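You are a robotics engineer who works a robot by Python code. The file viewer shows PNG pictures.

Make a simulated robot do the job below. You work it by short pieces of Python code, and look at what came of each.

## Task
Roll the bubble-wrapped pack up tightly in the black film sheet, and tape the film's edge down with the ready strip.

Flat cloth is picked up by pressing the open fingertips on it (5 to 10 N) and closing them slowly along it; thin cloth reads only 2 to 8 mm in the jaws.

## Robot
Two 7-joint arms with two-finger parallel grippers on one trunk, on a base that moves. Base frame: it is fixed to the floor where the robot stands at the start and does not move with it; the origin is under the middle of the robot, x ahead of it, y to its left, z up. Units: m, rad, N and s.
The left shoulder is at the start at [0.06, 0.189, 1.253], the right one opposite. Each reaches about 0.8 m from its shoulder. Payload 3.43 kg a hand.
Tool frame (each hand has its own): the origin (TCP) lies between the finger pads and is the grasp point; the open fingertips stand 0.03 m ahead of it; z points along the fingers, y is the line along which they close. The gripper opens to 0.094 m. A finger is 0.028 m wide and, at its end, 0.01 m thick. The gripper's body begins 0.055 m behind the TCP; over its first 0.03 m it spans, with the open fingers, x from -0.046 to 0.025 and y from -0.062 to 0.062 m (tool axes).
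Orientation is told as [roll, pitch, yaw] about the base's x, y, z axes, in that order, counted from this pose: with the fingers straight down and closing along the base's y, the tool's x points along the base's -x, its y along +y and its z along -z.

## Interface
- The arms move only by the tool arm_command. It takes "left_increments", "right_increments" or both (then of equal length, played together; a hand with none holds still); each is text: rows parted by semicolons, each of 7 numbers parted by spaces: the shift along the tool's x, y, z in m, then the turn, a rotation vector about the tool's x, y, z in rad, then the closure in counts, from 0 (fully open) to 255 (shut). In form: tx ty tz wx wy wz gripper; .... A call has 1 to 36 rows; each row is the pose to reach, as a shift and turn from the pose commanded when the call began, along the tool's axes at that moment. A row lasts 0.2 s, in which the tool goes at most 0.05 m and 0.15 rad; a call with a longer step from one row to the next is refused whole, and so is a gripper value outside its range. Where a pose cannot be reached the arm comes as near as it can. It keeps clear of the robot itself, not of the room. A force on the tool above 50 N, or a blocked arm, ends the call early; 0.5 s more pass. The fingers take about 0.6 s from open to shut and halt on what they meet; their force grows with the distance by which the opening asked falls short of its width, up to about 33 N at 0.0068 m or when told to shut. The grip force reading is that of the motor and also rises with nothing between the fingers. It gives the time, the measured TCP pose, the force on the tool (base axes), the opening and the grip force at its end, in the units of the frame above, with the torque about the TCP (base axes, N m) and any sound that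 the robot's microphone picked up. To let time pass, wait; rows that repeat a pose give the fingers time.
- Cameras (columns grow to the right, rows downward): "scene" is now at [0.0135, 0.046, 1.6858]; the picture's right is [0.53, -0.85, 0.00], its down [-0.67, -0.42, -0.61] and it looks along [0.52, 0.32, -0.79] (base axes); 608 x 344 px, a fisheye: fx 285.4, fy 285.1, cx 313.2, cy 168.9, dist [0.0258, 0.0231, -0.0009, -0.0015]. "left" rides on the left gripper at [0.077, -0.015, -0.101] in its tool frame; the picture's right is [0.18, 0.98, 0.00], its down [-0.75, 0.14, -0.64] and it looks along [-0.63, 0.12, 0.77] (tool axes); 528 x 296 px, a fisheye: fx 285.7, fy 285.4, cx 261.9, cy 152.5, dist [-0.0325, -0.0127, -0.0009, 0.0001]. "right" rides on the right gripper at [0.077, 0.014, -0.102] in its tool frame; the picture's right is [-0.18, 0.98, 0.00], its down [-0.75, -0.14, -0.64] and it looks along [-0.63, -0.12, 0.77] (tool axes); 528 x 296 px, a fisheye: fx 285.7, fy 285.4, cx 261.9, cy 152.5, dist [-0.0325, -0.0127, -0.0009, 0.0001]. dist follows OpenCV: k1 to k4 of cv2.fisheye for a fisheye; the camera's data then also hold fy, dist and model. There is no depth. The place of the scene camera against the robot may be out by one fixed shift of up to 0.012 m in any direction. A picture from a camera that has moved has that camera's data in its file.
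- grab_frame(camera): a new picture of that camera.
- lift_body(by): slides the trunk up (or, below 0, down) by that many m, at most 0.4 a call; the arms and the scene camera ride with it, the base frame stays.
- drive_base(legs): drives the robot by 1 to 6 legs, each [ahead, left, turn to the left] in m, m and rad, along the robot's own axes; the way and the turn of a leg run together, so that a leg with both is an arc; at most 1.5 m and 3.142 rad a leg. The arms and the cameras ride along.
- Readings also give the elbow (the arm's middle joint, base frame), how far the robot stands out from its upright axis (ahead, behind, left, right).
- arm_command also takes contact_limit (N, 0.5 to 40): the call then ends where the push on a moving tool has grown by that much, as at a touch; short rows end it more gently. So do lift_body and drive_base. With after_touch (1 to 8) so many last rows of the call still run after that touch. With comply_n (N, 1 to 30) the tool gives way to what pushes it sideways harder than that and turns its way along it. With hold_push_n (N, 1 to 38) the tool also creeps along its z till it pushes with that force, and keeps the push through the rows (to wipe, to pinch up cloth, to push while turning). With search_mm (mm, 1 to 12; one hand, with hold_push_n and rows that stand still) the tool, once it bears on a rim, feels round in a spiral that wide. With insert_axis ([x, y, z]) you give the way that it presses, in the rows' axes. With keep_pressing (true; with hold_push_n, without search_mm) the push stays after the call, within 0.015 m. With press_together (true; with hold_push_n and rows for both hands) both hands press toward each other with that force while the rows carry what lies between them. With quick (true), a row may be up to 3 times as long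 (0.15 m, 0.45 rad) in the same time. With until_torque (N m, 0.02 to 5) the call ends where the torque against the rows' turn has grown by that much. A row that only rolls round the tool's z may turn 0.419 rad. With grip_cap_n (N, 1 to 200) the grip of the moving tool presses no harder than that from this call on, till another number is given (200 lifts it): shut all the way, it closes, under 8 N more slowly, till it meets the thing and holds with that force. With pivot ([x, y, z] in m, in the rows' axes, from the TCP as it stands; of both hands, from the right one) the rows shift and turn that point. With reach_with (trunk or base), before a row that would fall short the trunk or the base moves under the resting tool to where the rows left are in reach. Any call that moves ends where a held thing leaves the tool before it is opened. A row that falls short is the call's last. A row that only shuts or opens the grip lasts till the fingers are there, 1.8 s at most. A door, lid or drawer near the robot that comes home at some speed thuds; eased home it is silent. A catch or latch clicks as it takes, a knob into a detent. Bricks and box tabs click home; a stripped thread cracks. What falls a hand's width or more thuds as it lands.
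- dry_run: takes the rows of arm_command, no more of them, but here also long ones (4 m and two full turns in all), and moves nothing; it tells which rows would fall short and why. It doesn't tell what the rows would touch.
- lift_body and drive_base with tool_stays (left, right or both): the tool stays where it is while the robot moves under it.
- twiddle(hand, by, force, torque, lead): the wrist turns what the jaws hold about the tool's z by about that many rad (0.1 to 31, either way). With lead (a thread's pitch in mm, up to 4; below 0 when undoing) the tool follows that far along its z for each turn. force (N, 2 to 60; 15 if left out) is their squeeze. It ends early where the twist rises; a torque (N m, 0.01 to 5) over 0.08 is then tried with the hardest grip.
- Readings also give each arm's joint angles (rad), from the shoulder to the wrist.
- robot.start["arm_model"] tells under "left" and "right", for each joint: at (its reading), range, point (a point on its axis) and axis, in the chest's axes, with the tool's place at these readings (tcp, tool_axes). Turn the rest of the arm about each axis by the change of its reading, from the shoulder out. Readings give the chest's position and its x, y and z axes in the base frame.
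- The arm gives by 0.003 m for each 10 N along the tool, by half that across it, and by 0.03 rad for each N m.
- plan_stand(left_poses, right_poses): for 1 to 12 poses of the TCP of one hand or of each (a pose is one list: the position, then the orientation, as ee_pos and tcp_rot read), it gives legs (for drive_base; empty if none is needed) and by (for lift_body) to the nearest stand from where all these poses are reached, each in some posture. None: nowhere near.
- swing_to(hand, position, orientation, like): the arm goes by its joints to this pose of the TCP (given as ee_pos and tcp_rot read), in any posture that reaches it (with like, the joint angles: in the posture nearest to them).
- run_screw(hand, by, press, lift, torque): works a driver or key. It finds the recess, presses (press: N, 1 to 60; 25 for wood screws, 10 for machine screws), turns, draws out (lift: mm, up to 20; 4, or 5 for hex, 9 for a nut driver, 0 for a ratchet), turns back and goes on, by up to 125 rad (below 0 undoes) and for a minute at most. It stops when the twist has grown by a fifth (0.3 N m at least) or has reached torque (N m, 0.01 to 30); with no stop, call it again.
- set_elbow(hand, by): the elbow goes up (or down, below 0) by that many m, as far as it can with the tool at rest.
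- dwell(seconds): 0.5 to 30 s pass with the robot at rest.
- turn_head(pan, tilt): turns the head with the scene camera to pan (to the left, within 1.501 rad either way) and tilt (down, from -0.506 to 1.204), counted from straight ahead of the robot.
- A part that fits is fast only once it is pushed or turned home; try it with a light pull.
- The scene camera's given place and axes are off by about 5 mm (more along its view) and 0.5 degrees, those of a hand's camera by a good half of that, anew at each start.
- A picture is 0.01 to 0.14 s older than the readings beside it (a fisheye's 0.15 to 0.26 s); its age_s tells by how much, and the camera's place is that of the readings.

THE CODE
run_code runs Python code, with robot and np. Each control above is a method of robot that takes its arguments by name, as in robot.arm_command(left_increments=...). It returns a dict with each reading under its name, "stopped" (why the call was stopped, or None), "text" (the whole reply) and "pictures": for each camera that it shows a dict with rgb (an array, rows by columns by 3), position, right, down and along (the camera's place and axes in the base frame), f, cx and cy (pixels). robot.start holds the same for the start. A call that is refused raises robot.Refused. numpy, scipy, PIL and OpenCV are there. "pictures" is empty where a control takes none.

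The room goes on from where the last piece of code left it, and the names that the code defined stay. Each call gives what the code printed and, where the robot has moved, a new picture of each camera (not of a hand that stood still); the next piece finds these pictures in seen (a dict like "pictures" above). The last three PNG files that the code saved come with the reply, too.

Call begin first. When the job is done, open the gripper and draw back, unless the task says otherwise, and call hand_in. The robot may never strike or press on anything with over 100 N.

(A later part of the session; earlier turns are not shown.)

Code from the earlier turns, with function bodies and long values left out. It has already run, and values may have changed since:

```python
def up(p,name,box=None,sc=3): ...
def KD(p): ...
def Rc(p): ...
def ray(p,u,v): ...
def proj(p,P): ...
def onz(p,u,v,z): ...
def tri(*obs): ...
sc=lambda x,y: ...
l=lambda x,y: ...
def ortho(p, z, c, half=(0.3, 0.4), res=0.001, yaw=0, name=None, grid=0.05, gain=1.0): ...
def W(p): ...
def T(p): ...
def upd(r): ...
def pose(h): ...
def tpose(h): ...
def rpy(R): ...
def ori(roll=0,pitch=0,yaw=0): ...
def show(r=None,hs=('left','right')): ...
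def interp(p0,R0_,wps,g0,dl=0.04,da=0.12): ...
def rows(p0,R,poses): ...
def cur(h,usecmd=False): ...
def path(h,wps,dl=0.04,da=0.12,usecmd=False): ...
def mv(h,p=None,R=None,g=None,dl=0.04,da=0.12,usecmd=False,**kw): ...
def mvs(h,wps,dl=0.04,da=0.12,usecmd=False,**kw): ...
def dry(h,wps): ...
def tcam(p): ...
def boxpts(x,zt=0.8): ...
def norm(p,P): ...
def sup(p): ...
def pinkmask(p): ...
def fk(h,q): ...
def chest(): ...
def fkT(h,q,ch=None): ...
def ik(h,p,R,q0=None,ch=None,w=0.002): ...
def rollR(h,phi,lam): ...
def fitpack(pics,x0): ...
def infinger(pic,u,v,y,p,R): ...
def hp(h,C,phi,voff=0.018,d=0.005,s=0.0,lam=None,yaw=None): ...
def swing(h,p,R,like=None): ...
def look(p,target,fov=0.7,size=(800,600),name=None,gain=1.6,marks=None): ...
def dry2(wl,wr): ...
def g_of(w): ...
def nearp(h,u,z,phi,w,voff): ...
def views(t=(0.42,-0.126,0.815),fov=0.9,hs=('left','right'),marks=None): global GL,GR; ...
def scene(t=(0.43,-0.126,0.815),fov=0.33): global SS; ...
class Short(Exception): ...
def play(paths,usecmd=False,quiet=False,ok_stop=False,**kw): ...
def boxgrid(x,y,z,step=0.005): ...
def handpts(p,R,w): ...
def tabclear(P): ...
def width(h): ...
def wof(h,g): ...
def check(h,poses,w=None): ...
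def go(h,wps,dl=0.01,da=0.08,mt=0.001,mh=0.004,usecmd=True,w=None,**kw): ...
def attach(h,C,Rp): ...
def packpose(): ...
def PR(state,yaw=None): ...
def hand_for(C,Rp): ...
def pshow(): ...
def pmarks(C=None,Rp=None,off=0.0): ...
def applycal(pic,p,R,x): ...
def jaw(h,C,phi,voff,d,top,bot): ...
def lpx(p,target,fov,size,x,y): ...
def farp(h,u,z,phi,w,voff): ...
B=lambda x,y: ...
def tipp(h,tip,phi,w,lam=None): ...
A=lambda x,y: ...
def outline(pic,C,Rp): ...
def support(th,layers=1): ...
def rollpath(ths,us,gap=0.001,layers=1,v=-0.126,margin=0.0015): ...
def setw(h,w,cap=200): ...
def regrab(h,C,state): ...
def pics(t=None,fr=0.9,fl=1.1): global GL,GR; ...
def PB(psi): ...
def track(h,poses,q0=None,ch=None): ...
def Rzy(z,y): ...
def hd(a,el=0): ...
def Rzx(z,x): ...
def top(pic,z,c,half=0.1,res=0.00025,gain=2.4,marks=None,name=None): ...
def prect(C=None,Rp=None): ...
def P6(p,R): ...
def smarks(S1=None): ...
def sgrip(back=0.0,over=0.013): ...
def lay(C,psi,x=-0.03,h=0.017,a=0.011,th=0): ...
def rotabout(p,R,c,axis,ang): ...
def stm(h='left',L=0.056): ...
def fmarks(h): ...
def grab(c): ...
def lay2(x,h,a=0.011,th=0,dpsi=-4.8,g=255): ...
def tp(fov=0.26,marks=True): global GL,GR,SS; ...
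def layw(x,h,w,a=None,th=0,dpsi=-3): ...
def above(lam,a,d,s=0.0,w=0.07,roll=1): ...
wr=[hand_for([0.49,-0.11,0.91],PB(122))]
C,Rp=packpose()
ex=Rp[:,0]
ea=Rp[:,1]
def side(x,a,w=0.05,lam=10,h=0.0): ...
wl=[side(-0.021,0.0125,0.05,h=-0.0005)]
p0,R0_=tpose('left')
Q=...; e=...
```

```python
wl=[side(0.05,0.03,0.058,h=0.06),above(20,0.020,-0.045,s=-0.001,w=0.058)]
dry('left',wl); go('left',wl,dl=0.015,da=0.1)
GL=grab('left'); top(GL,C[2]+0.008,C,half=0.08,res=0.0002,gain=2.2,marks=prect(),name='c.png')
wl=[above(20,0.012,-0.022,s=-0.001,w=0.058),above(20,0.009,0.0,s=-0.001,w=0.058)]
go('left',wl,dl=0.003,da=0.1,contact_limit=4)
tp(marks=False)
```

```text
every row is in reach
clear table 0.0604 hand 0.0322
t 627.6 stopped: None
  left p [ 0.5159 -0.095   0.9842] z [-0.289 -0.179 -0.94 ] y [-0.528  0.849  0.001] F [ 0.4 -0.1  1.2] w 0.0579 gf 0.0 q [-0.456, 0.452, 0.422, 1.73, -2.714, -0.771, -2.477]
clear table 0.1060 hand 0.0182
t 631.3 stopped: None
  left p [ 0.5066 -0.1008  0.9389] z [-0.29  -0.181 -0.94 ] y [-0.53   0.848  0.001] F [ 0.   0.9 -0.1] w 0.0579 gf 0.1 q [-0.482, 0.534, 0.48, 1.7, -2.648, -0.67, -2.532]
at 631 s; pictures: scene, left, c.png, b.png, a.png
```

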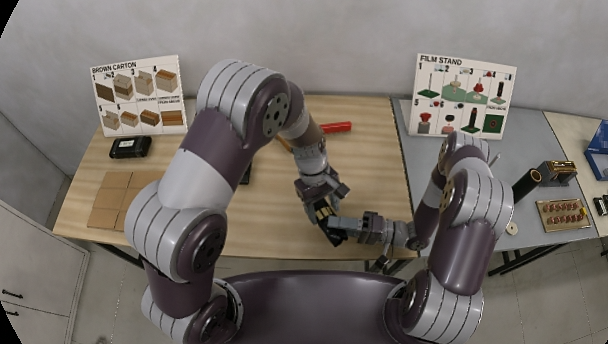

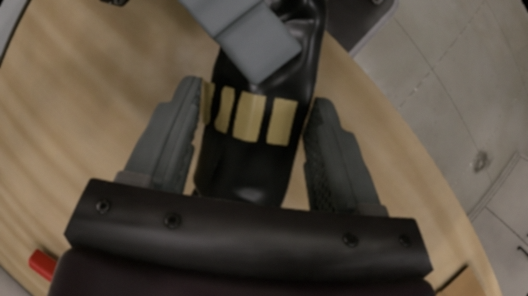

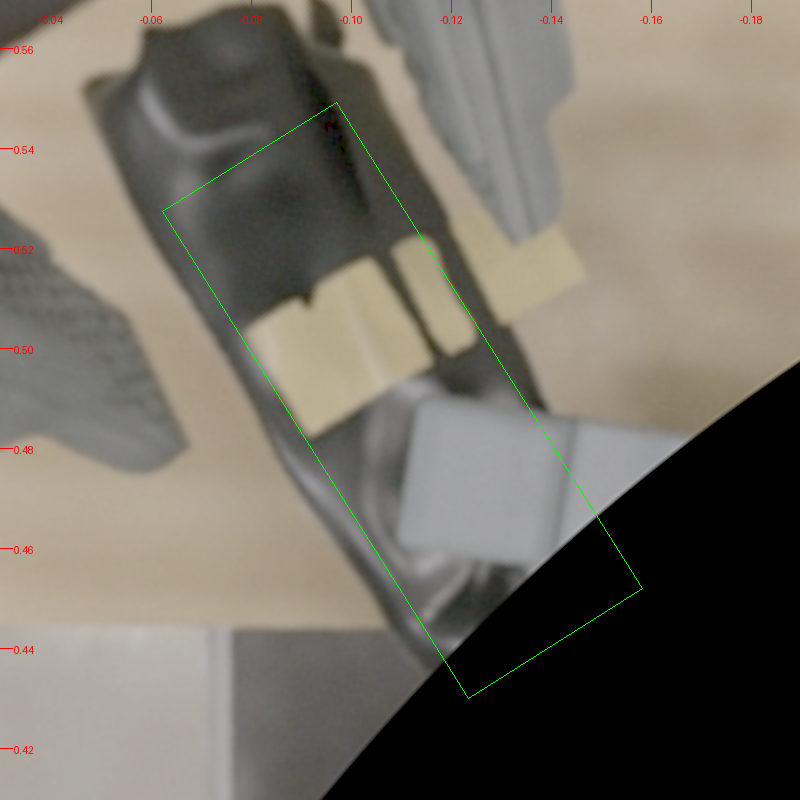

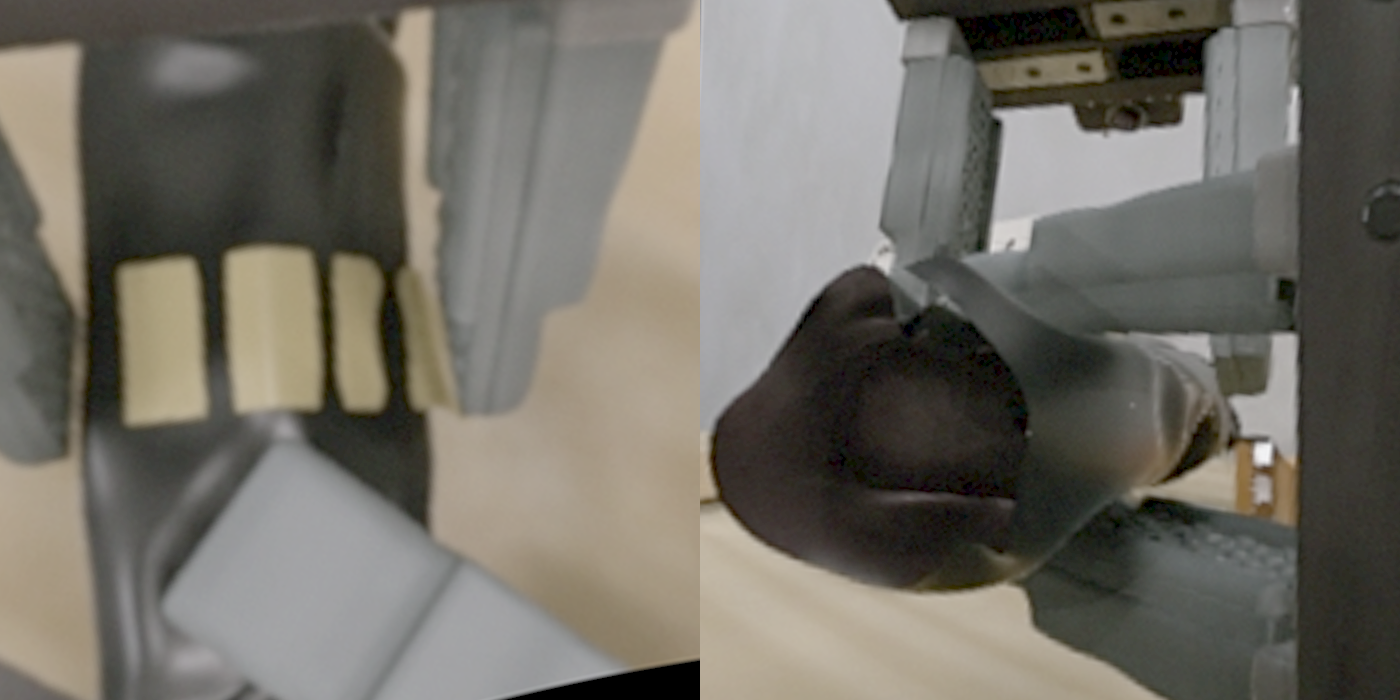

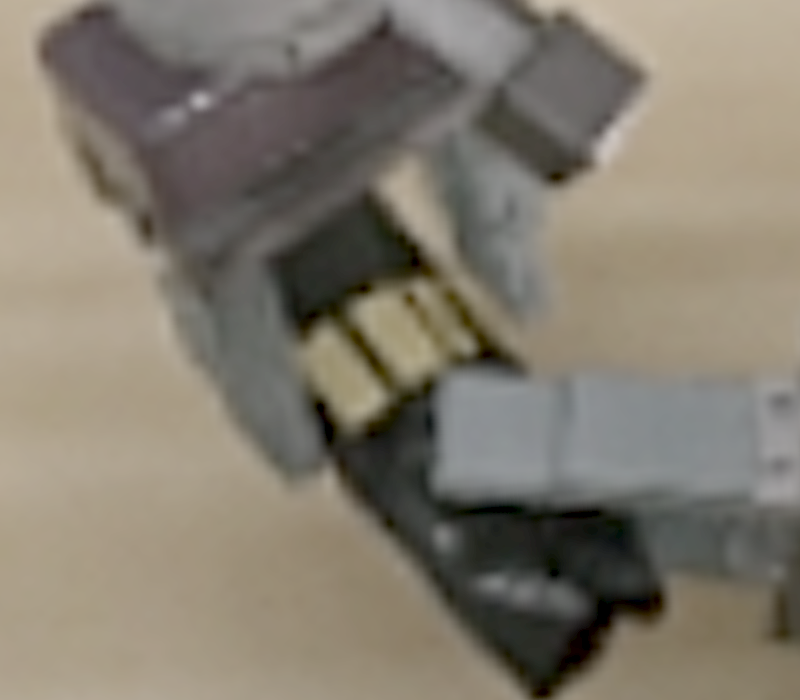

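```python
wl=[above(20,0.007,0.016,s=-0.001,w=0.058)]
go('left',wl,dl=0.003,da=0.1,mh=0.002,contact_limit=4)
setw('left',0.050)
mv('left',None,None,255,usecmd=True,grip_cap_n=10,quiet=True); mv('left',None,None,255,usecmd=True)
r=upd(robot.dwell(seconds=1.0)); show()
tp(marks=False)
```

```text
clear table 0.0900 hand 0.0159
t 633.0 stopped: None
  left p [ 0.5046 -0.1035  0.9236] z [-0.29  -0.181 -0.94 ] y [-0.53   0.848  0.001] F [ 0.4  0.3 -0.5] w 0.0579 gf 0.2 q [-0.487, 0.567, 0.503, 1.682, -2.62, -0.634, -2.56]
left width 0.0502
t 635.1 stopped: None
  left p [ 0.5047 -0.1031  0.9233] z [-0.29  -0.181 -0.94 ] y [-0.53   0.848  0.001] F [-0.6  1.7  0. ] w 0.0456 gf 9.0 q [-0.487, 0.565, 0.504, 1.684, -2.618, -0.634, -2.562]
  >> left_mean force: [-1.68, 1.57, -0.25]
  >> right_mean force: [1.19, -1.24, 0.33]
t 636.1 stopped: None
  left p [ 0.5047 -0.1031  0.9233] z [-0.29  -0.181 -0.94 ] y [-0.53   0.848  0.001] F [-0.9  1.2 -0.9] w 0.0456 gf 9.5 q [-0.487, 0.565, 0.504, 1.684, -2.618, -0.634, -2.562]
  right p [ 0.4707 -0.1466  0.9101] z [0.154 0.988 0.001] y [ 0.003 -0.002  1.   ] F [ 2.4 -2.   0.2] w 0.0303 gf 9.7 q [0.37, 1.105, 0.698, 1.716, -1.768, -1.492, 1.204]
  >> left_mean force: [-1.52, 1.64, -0.32]
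  >> right_mean force: [1.68, -1.62, 0.39]
at 636 s; pictures: scene, left, b.png, a.png
```

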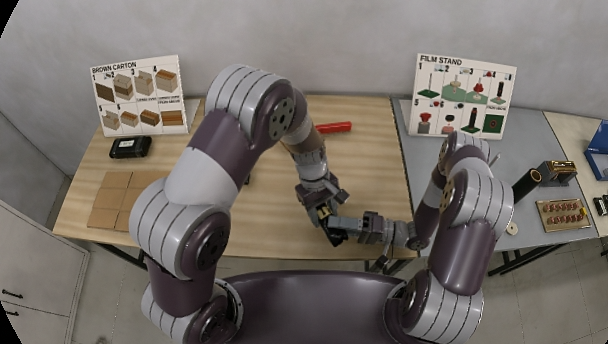

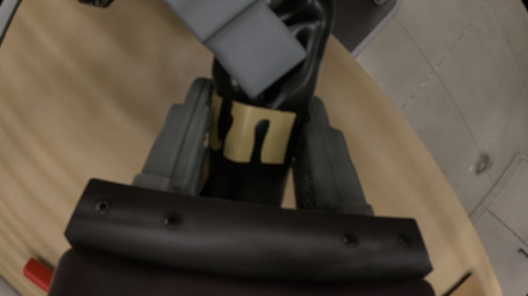

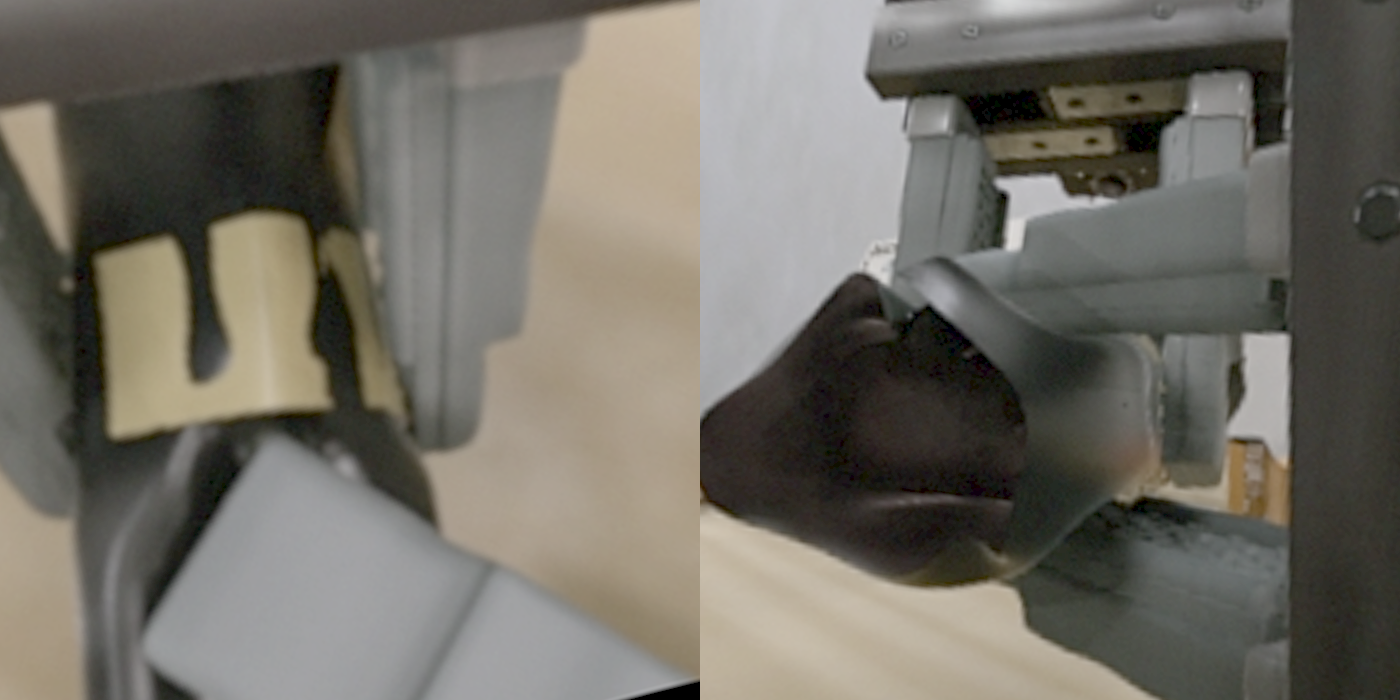

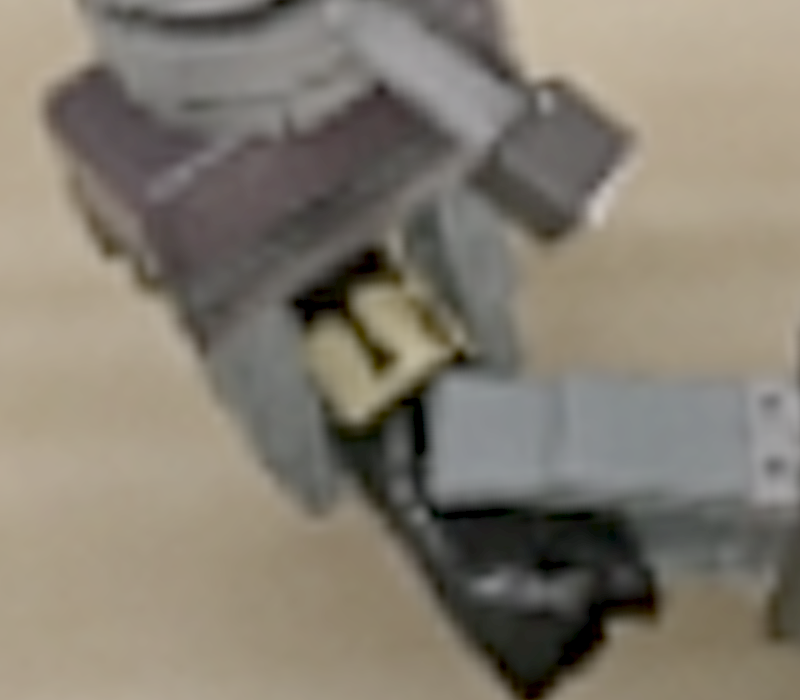

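```python
setw('left',0.064)
go('left',[above(20,0.020,-0.03,s=-0.003,w=0.064)],dl=0.005,da=0.1,mh=0.002)
r=upd(robot.dwell(seconds=2.0))
tp(marks=False)
```

```text
left width 0.0635
clear table 0.0946 hand 0.0204
t 639.1 stopped: None
  left p [ 0.517  -0.0978  0.97  ] z [-0.29  -0.181 -0.94 ] y [-0.53   0.848  0.001] F [-0.1 -0.4 -0.3] w 0.0635 gf 0.1 q [-0.459, 0.487, 0.44, 1.707, -2.7, -0.747, -2.489]
at 641 s; pictures: scene, left, b.png, a.png
```

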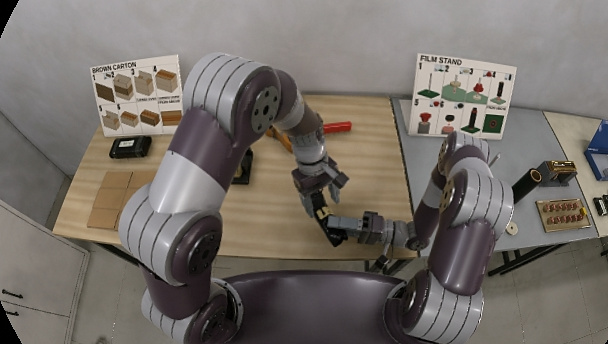

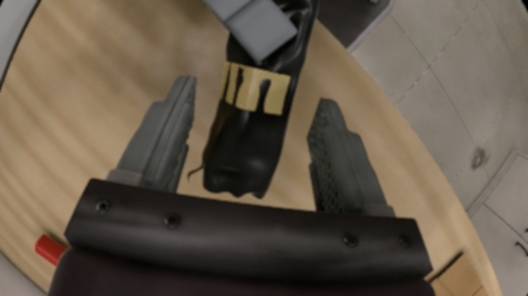

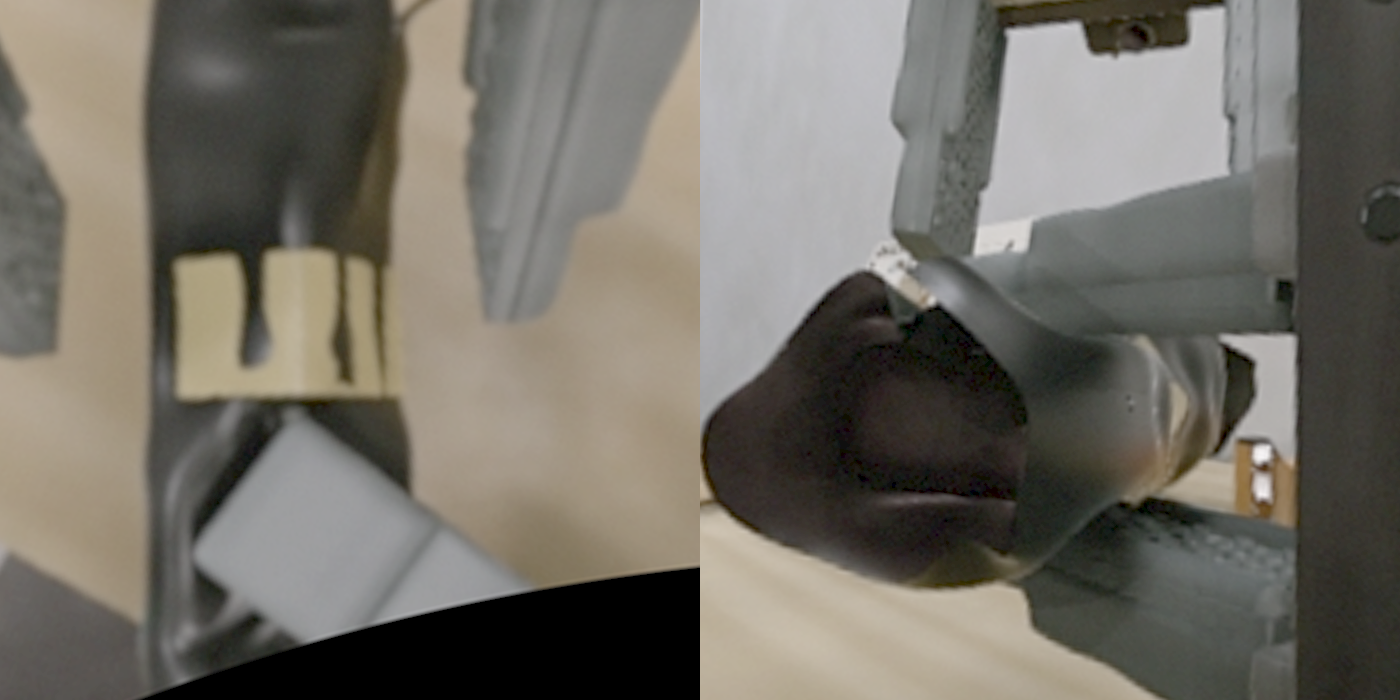

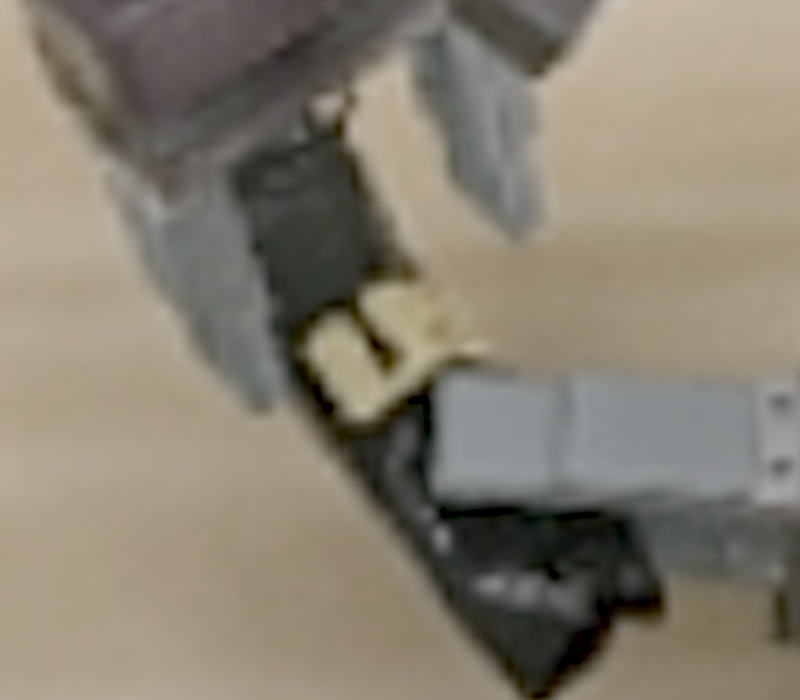

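```python
setw('left',0.058)
go('left',[above(20,0.012,-0.015,s=-0.001,w=0.058),above(20,0.007,0.008,s=0.0,w=0.058)],dl=0.004,da=0.1,mh=0.002,contact_limit=4)
setw('left',0.051)
mv('left',None,None,255,usecmd=True,grip_cap_n=8,quiet=True); mv('left',None,None,255,usecmd=True)
r=upd(robot.dwell(seconds=0.6)); show()
C,Rp=packpose(); p,R=tpose('left'); Cn=C-R[:,1]*((C-p)@R[:,1]); attach('left',Cn,PB(122))
setw('right',0.05)
p,R=cur('right',True)
go('right',[(p-0.06*R[:,2],R,g_of(0.05))],dl=0.006,mh=0.002)
tp(marks=False)
```

```text
left width 0.0576
clear table 0.0980 hand 0.0173
t 644.3 stopped: None
  left p [ 0.5066 -0.1019  0.9313] z [-0.291 -0.179 -0.94 ] y [-0.53   0.848  0.003] F [ 0.1  1.2 -0.3] w 0.0576 gf 0.1 q [-0.483, 0.55, 0.497, 1.689, -2.635, -0.653, -2.546]
left width 0.0508
t 646.3 stopped: None
  left p [ 0.5056 -0.1018  0.9319] z [-0.294 -0.175 -0.94 ] y [-0.524  0.851  0.006] F [-0.6  2.4  0.2] w 0.0433 gf 9.1 q [-0.485, 0.567, 0.49, 1.693, -2.632, -0.641, -2.557]
  >> left_mean force: [-1.21, 2.1, 0.29]
  >> right_mean force: [0.83, -2.0, -0.39]
t 646.9 stopped: None
  left p [ 0.5055 -0.1019  0.9319] z [-0.294 -0.175 -0.94 ] y [-0.524  0.851  0.006] F [-1.6  2.7  0.9] w 0.0433 gf 8.9 q [-0.485, 0.567, 0.49, 1.693, -2.632, -0.641, -2.557]
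  right p [ 0.4717 -0.1458  0.9107] z [0.154 0.988 0.001] y [ 0.003 -0.002  1.   ] F [ 0.6 -3.1  0. ] w 0.0303 gf 9.2 q [0.372, 1.124, 0.696, 1.698, -1.77, -1.492, 1.203]
  >> left_mean force: [-1.36, 2.21, -0.06]
  >> right_mean force: [1.03, -2.03, 0.07]
right width 0.0507
clear table 0.0476 hand 0.0166
t 650.3 stopped: None
  right p [ 0.46   -0.202   0.9099] z [0.156 0.988 0.004] y [-0.001 -0.004  1.   ] F [-0.3  0.5 -0.6] w 0.0507 gf 0.0 q [0.611, 1.136, 0.661, 1.667, -2.002, -1.436, 1.276]
at 650 s; pictures: scene, right, left, b.png, a.png
```

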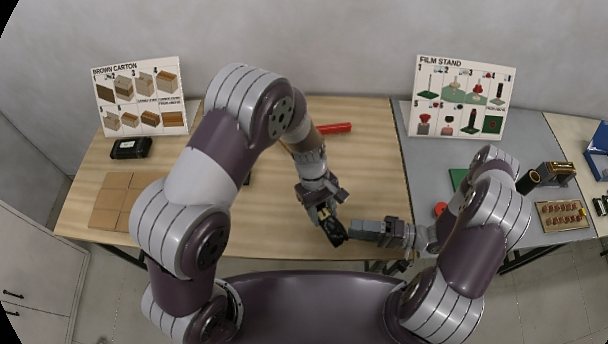

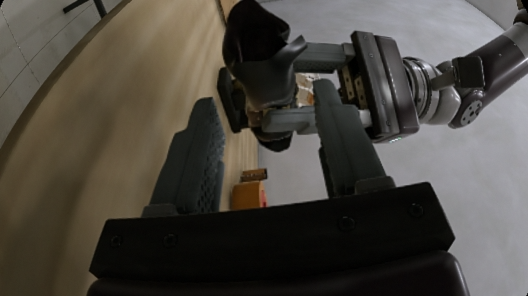

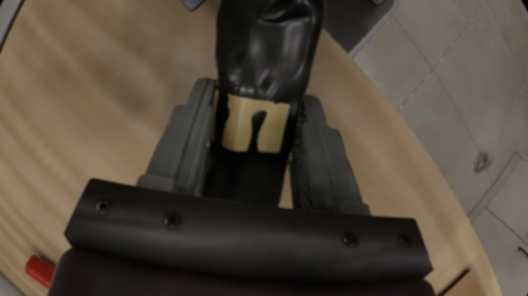

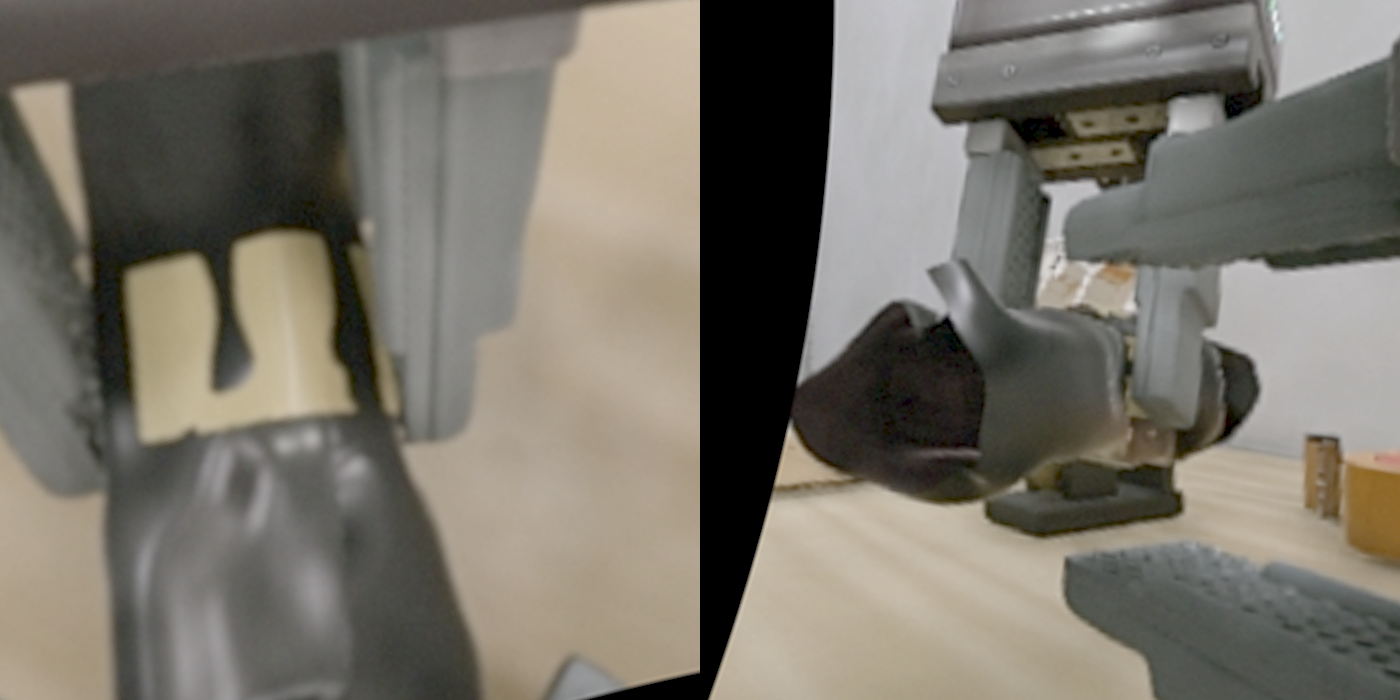

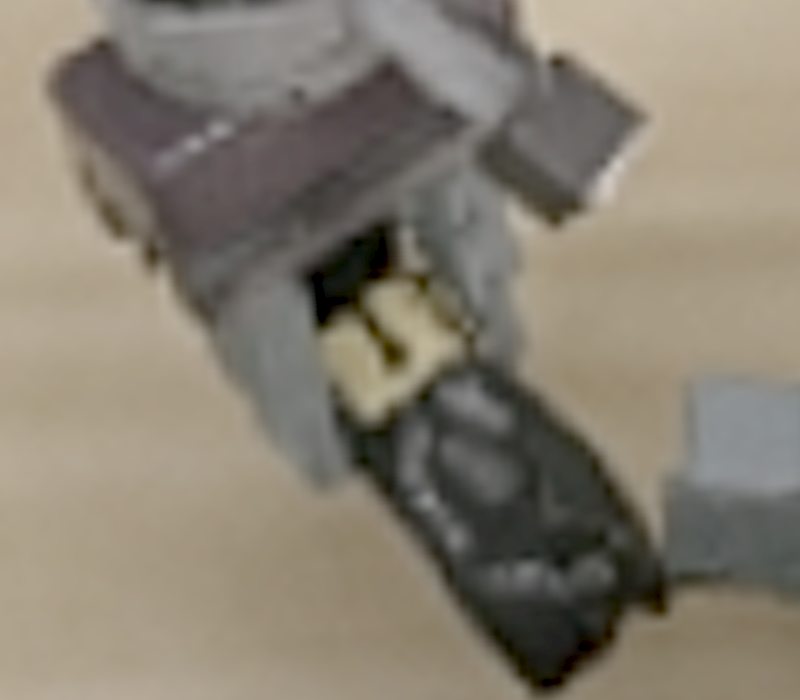

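```python
p,R=cur('right',True)
Rr=Rzy(hd(70,0),[0,0,1])
go('right',[([0.52,-0.27,0.885],Rr,g_of(0.09))],dl=0.015,da=0.1)
p,R=cur('left',True)
go('left',[(p+[0.02,0,0.04],R,255)],dl=0.008)
C,Rp=packpose(); GR=grab('right'); print(GR['position'],C)
look(GR,C,0.75,size=(1000,750),gain=2.2,name='a.png')
```

```text
clear table 0.0230 hand 0.0549
t 652.2 stopped: None
  right p [ 0.519  -0.269   0.8845] z [ 0.342  0.94  -0.001] y [0.    0.001 1.   ] F [-0.8 -0.3  0.3] w 0.0903 gf 0.1 q [0.731, 1.253, 0.555, 1.487, -1.946, -1.513, 1.424]
clear table 0.1047 hand 0.0942
t 653.7 stopped: None
  left p [ 0.5251 -0.1018  0.9712] z [-0.29  -0.181 -0.94 ] y [-0.529  0.849  0.   ] F [-0.9  0.3  0.2] w 0.0427 gf 7.8 q [-0.459, 0.52, 0.421, 1.679, -2.707, -0.759, -2.484]
[ 0.4119 -0.3383  0.8973] [ 0.5113 -0.1104  0.9496]
at 654 s; pictures: scene, right, left, a.png
```

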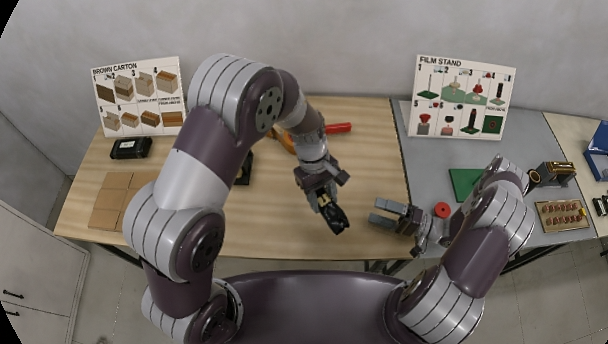

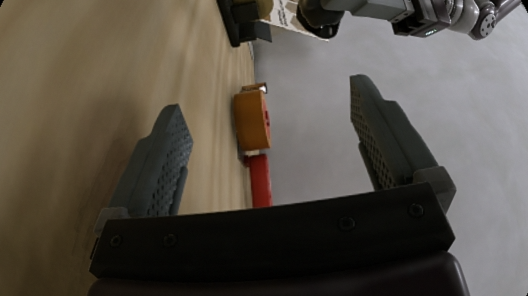

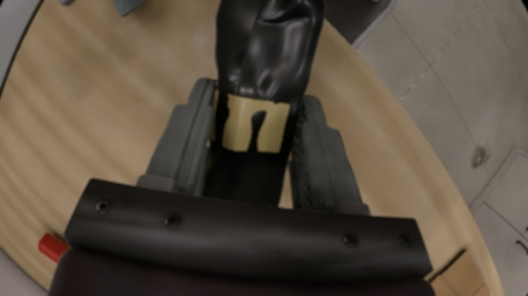

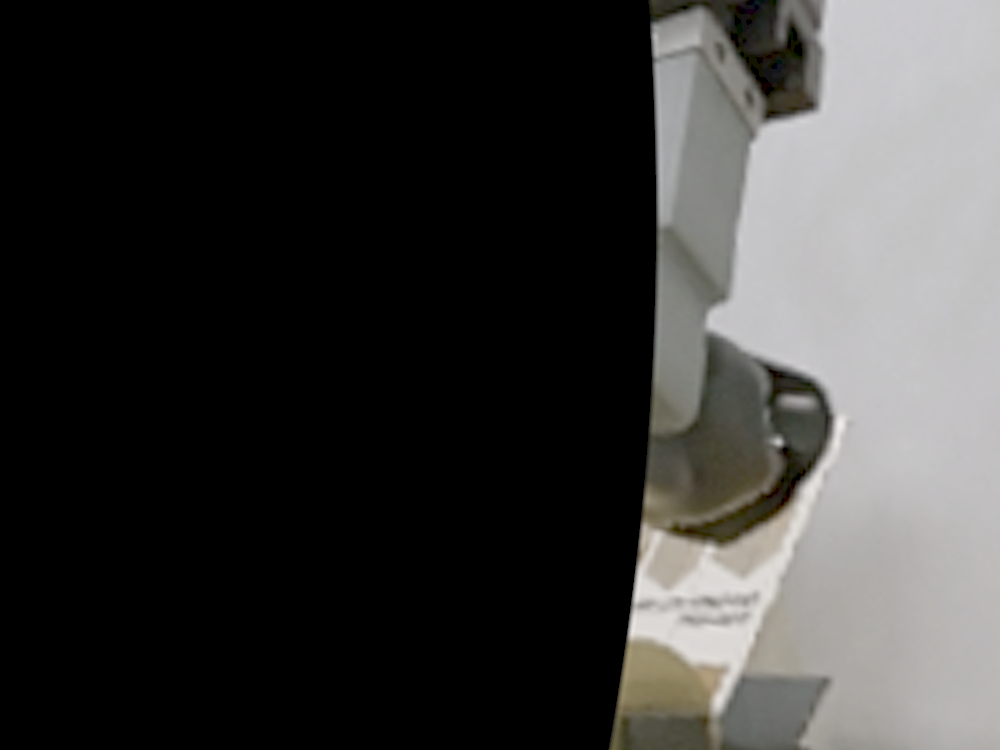

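```python
p,R=cur('left',True)
go('left',[(p+[0.0,0,0.035],R,255)],dl=0.008)
wr=[([0.51,-0.25,0.93],Rr,g_of(0.09)),([0.54,-0.22,0.93],Rzy(hd(125,0),[0,0,1]),g_of(0.09))]
dry('right',wr); go('right',wr,dl=0.015,da=0.1)
C,Rp=packpose(); GR=grab('right'); print(GR['position'],C)
look(GR,C,0.85,size=(1000,750),gain=2.2,name='a.png')
```

```text
clear table 0.1450 hand 0.0975
t 658.9 stopped: None
  left p [ 0.5246 -0.1022  1.0063] z [-0.291 -0.18  -0.94 ] y [-0.528  0.849  0.001] F [-0.1  0.6 -0.9] w 0.0427 gf 7.6 q [-0.461, 0.454, 0.384, 1.7, -2.738, -0.834, -2.435]
every row is in reach
clear table 0.0343 hand 0.0471
t 662.2 stopped: None
  right p [ 0.5419 -0.2185  0.9299] z [-0.577  0.817  0.002] y [ 0.002 -0.001  1.   ] F [-1.3 -0.4 -0.2] w 0.0903 gf 0.1 q [0.272, 1.356, 0.265, 1.152, -2.421, -1.852, 1.808]
[ 0.5358 -0.348   0.9412] [ 0.5111 -0.1105  0.985 ]
at 662 s; pictures: scene, right, left, a.png
```

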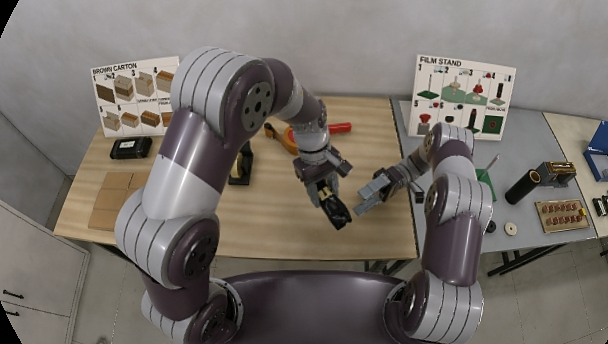

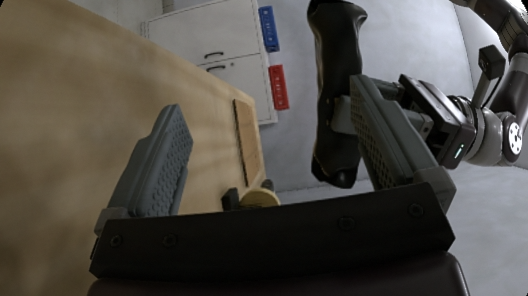

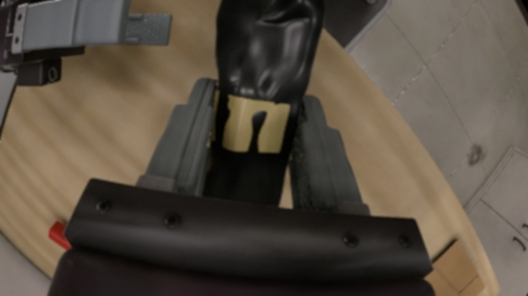

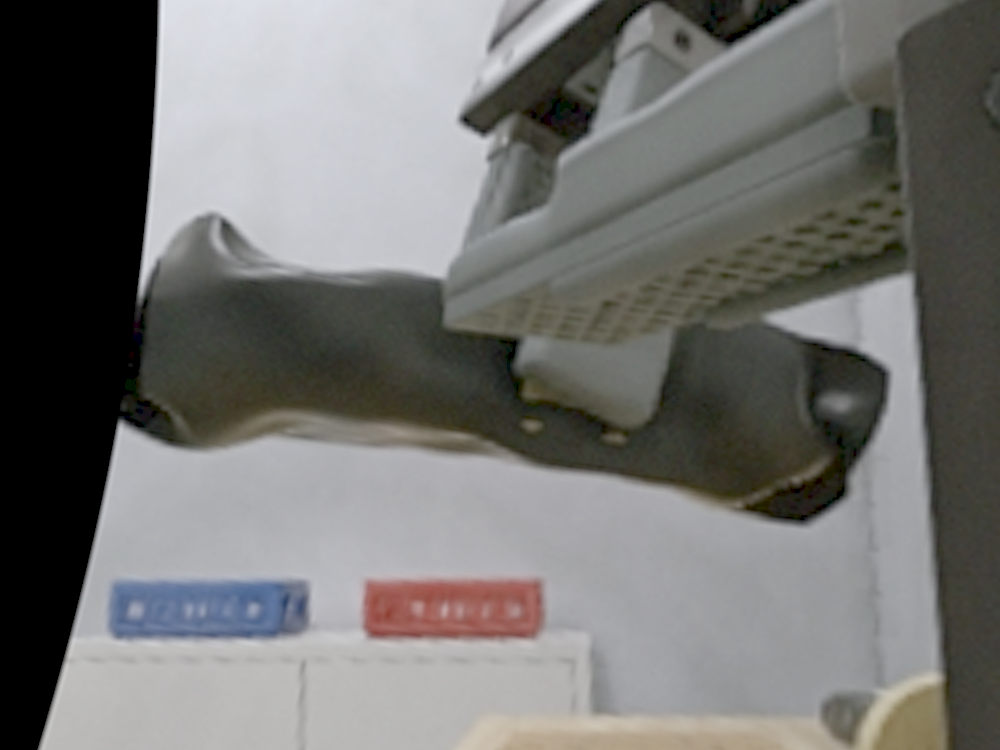

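```python
wr=[([0.55,-0.27,0.97],Rzy(hd(115,-20),[0,0,1]),g_of(0.09))]
dry('right',wr); go('right',wr,dl=0.02,da=0.1)
wl=[hand_for([0.52,-0.10,0.86],PB(135)),hand_for([0.52,-0.10,0.826],PB(135))]
dry('left',wl); go('left',wl,dl=0.01,da=0.05,mt=0.002)
go('left',[hand_for([0.52,-0.10,0.815],PB(135))],dl=0.0015,mt=0.0,contact_limit=2.0)
r=upd(robot.dwell(seconds=0.6)); show(); pshow(); print(tabclear(handpts(*tpose('left'),width('left'))))
C,Rp=packpose(); GR=grab('right'); look(GR,C,0.85,size=(1000,750),gain=2.2,name='a.png')
```

```text
every row is in reach
clear table 0.0773 hand 0.0535
t 663.4 stopped: None
  right p [ 0.5492 -0.2702  0.9698] z [-0.395  0.853 -0.341] y [-0.146  0.308  0.94 ] F [-0.6  0.4  0.2] w 0.0903 gf 0.1 q [0.419, 0.986, 0.326, 1.417, -2.47, -1.541, 1.834]
every row is in reach
clear table 0.0144 hand 0.0705
t 667.3 stopped: None
  left p [ 0.5318 -0.0901  0.8491] z [-0.245 -0.238 -0.94 ] y [-0.704  0.71   0.004] F [ 0.7  0.5 -1. ] w 0.0423 gf 7.0 q [-0.408, 0.778, 0.571, 1.517, -2.447, -0.517, -2.604]
clear table 0.0034 hand 0.0760
t 669.8 stopped: stopped in row 8 (left hand): the force on the tool changed by as much as was asked; the commanded pose now lies on the row's line, as far along as the tool got
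  left p [ 0.532  -0.0893  0.838 ] z [-0.245 -0.238 -0.94 ] y [-0.704  0.71   0.004] F [ 0.4 -0.5 -0.6] w 0.0423 gf 7.0 q [-0.407, 0.806, 0.579, 1.494, -2.433, -0.506, -2.621]
t 670.4 stopped: None
  left p [ 0.5319 -0.0893  0.838 ] z [-0.245 -0.238 -0.94 ] y [-0.704  0.71   0.004] F [ 0.5 -0.1 -0.2] w 0.0423 gf 6.9 q [-0.407, 0.806, 0.579, 1.494, -2.433, -0.506, -2.621]
  right p [ 0.5491 -0.27    0.9699] z [-0.399  0.853 -0.335] y [-0.143  0.303  0.942] F [ 0.  -0.2  0.7] w 0.0903 gf 0.1 q [0.419, 0.986, 0.326, 1.419, -2.471, -1.541, 1.834]
  >> left_mean force: [0.07, 0.31, -0.01]
  >> right_mean force: [-0.23, 0.03, -0.33]
pack [ 0.5203 -0.1007  0.8164] axis [ 0.7051  0.7091 -0.    ] state 179.8
0.004904267421366404
at 670 s; pictures: scene, right, left, a.png
```

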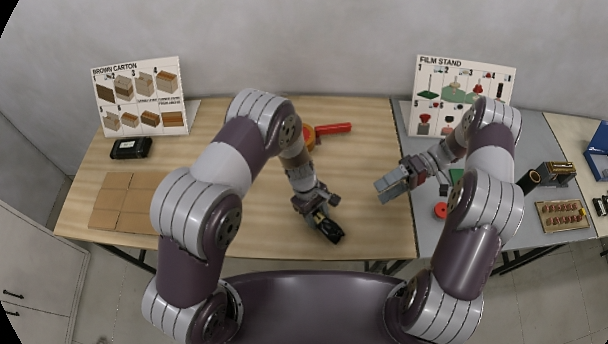

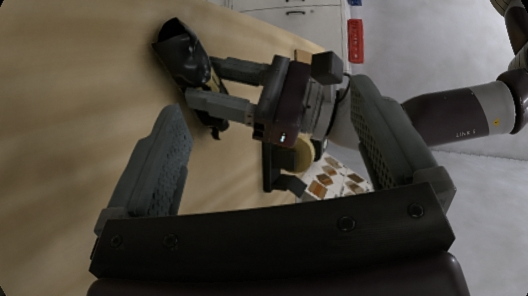

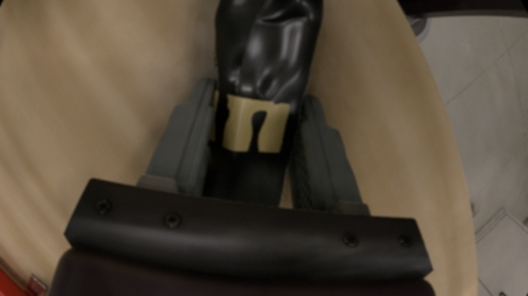

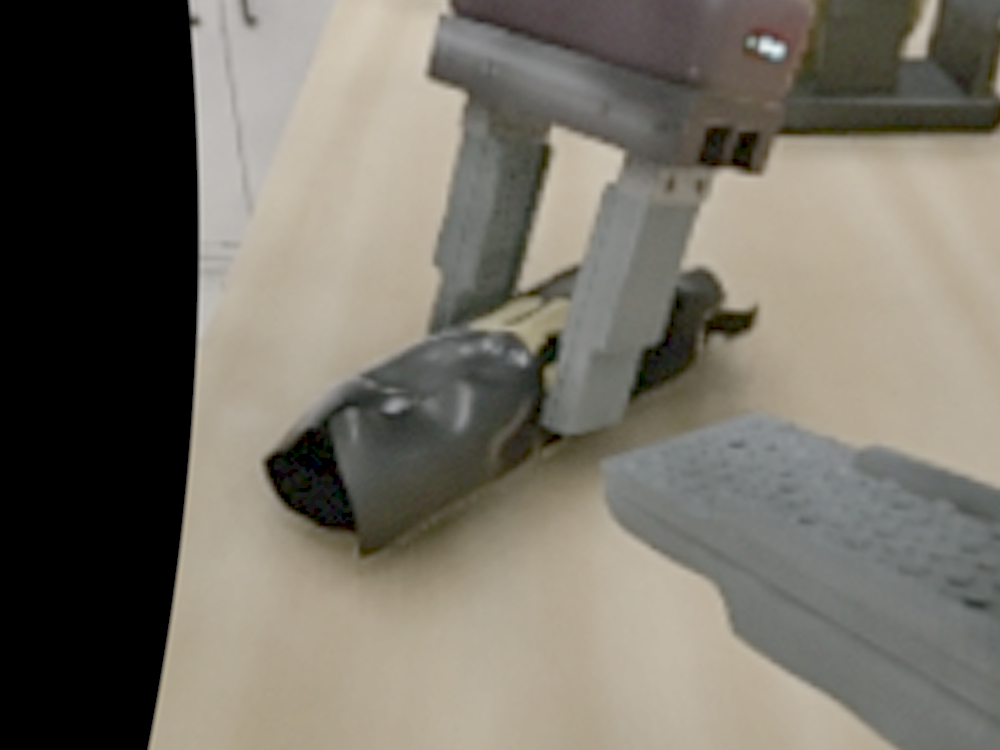

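```python
p,R=tpose('left')
mv('left',p+[0,0,-0.001],R,255,quiet=True)
setw('left',0.07)
p,R=cur('left',True)
go('left',[(p+[0,0,0.06],R,g_of(0.07))],dl=0.008)
setw('left',0.09)
r=upd(robot.dwell(seconds=2.0))
GL=grab('left'); GR=grab('right')
top(GL,C[2]+0.008,C,half=0.095,res=0.00022,gain=2.2,marks=prect(C,Rp),name='a.png')
look(GR,C,0.7,size=(1000,750),gain=2.2,name='b.png')
```

```text
left width 0.0698
clear table 0.0114 hand 0.0697
t 673.9 stopped: None
  left p [ 0.5309 -0.089   0.8974] z [-0.245 -0.238 -0.94 ] y [-0.704  0.71   0.004] F [ 1.2 -0.3 -0.3] w 0.0698 gf 0.0 q [-0.405, 0.648, 0.534, 1.614, -2.519, -0.571, -2.524]
left width 0.0894
at 677 s; pictures: scene, left, a.png, b.png
```

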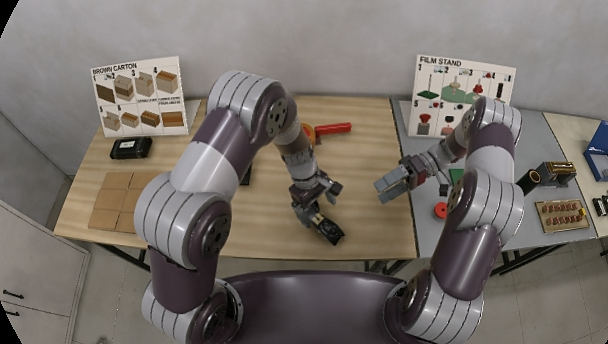

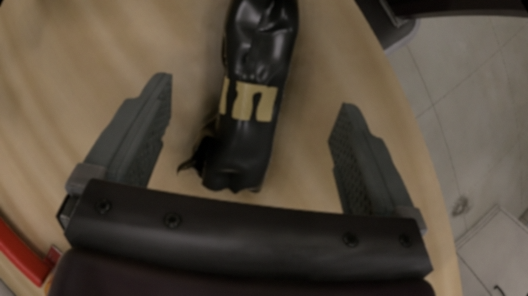

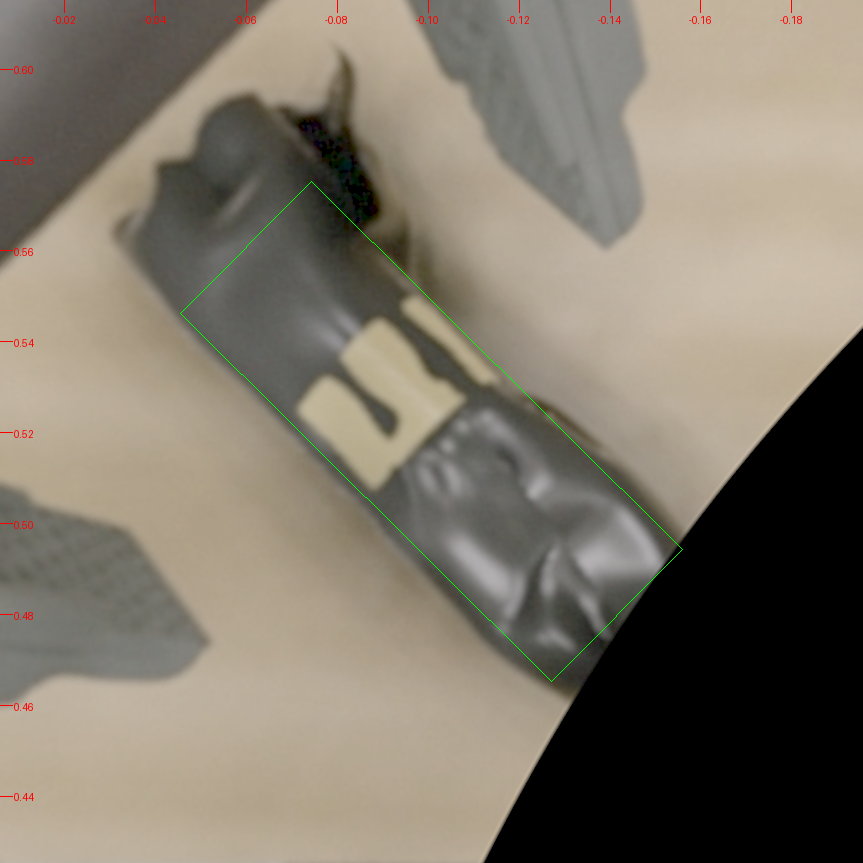

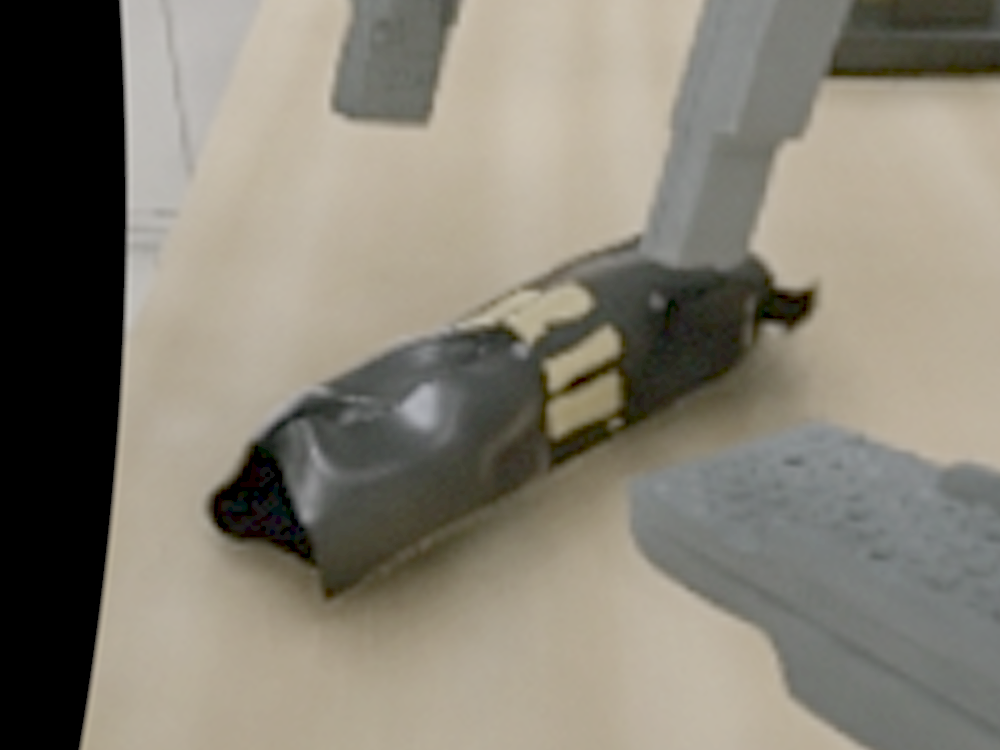

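```python
CF=np.array([0.521,-0.1015,0.8155]); RF=PB(135); ex=RF[:,0]; ea=RF[:,1]; C=CF
p0,R0_=tpose('left')
wl=[above(20,0.06,-0.07,s=-0.015,w=0.09)]
dry('left',wl); go('left',wl,dl=0.015,da=0.1)
GL=grab('left'); GR=grab('right')
top(GL,C[2]+0.005,C+0.04*ea,half=0.07,res=0.00017,gain=2.4,marks=prect(CF,RF),name='a.png')
look(GR,C+0.04*ea,0.4,size=(1000,750),gain=2.4,name='b.png')
```

```text
every row is in reach
clear table 0.0680 hand 0.0722
t 677.8 stopped: None
  left p [ 0.5831 -0.0639  0.914 ] z [-0.246 -0.24  -0.939] y [-0.705  0.709  0.004] F [ 0.1 -0.1  0.7] w 0.0894 gf 0.0 q [-0.302, 0.714, 0.44, 1.508, -2.66, -0.709, -2.464]
at 678 s; pictures: scene, left, a.png, b.png
```

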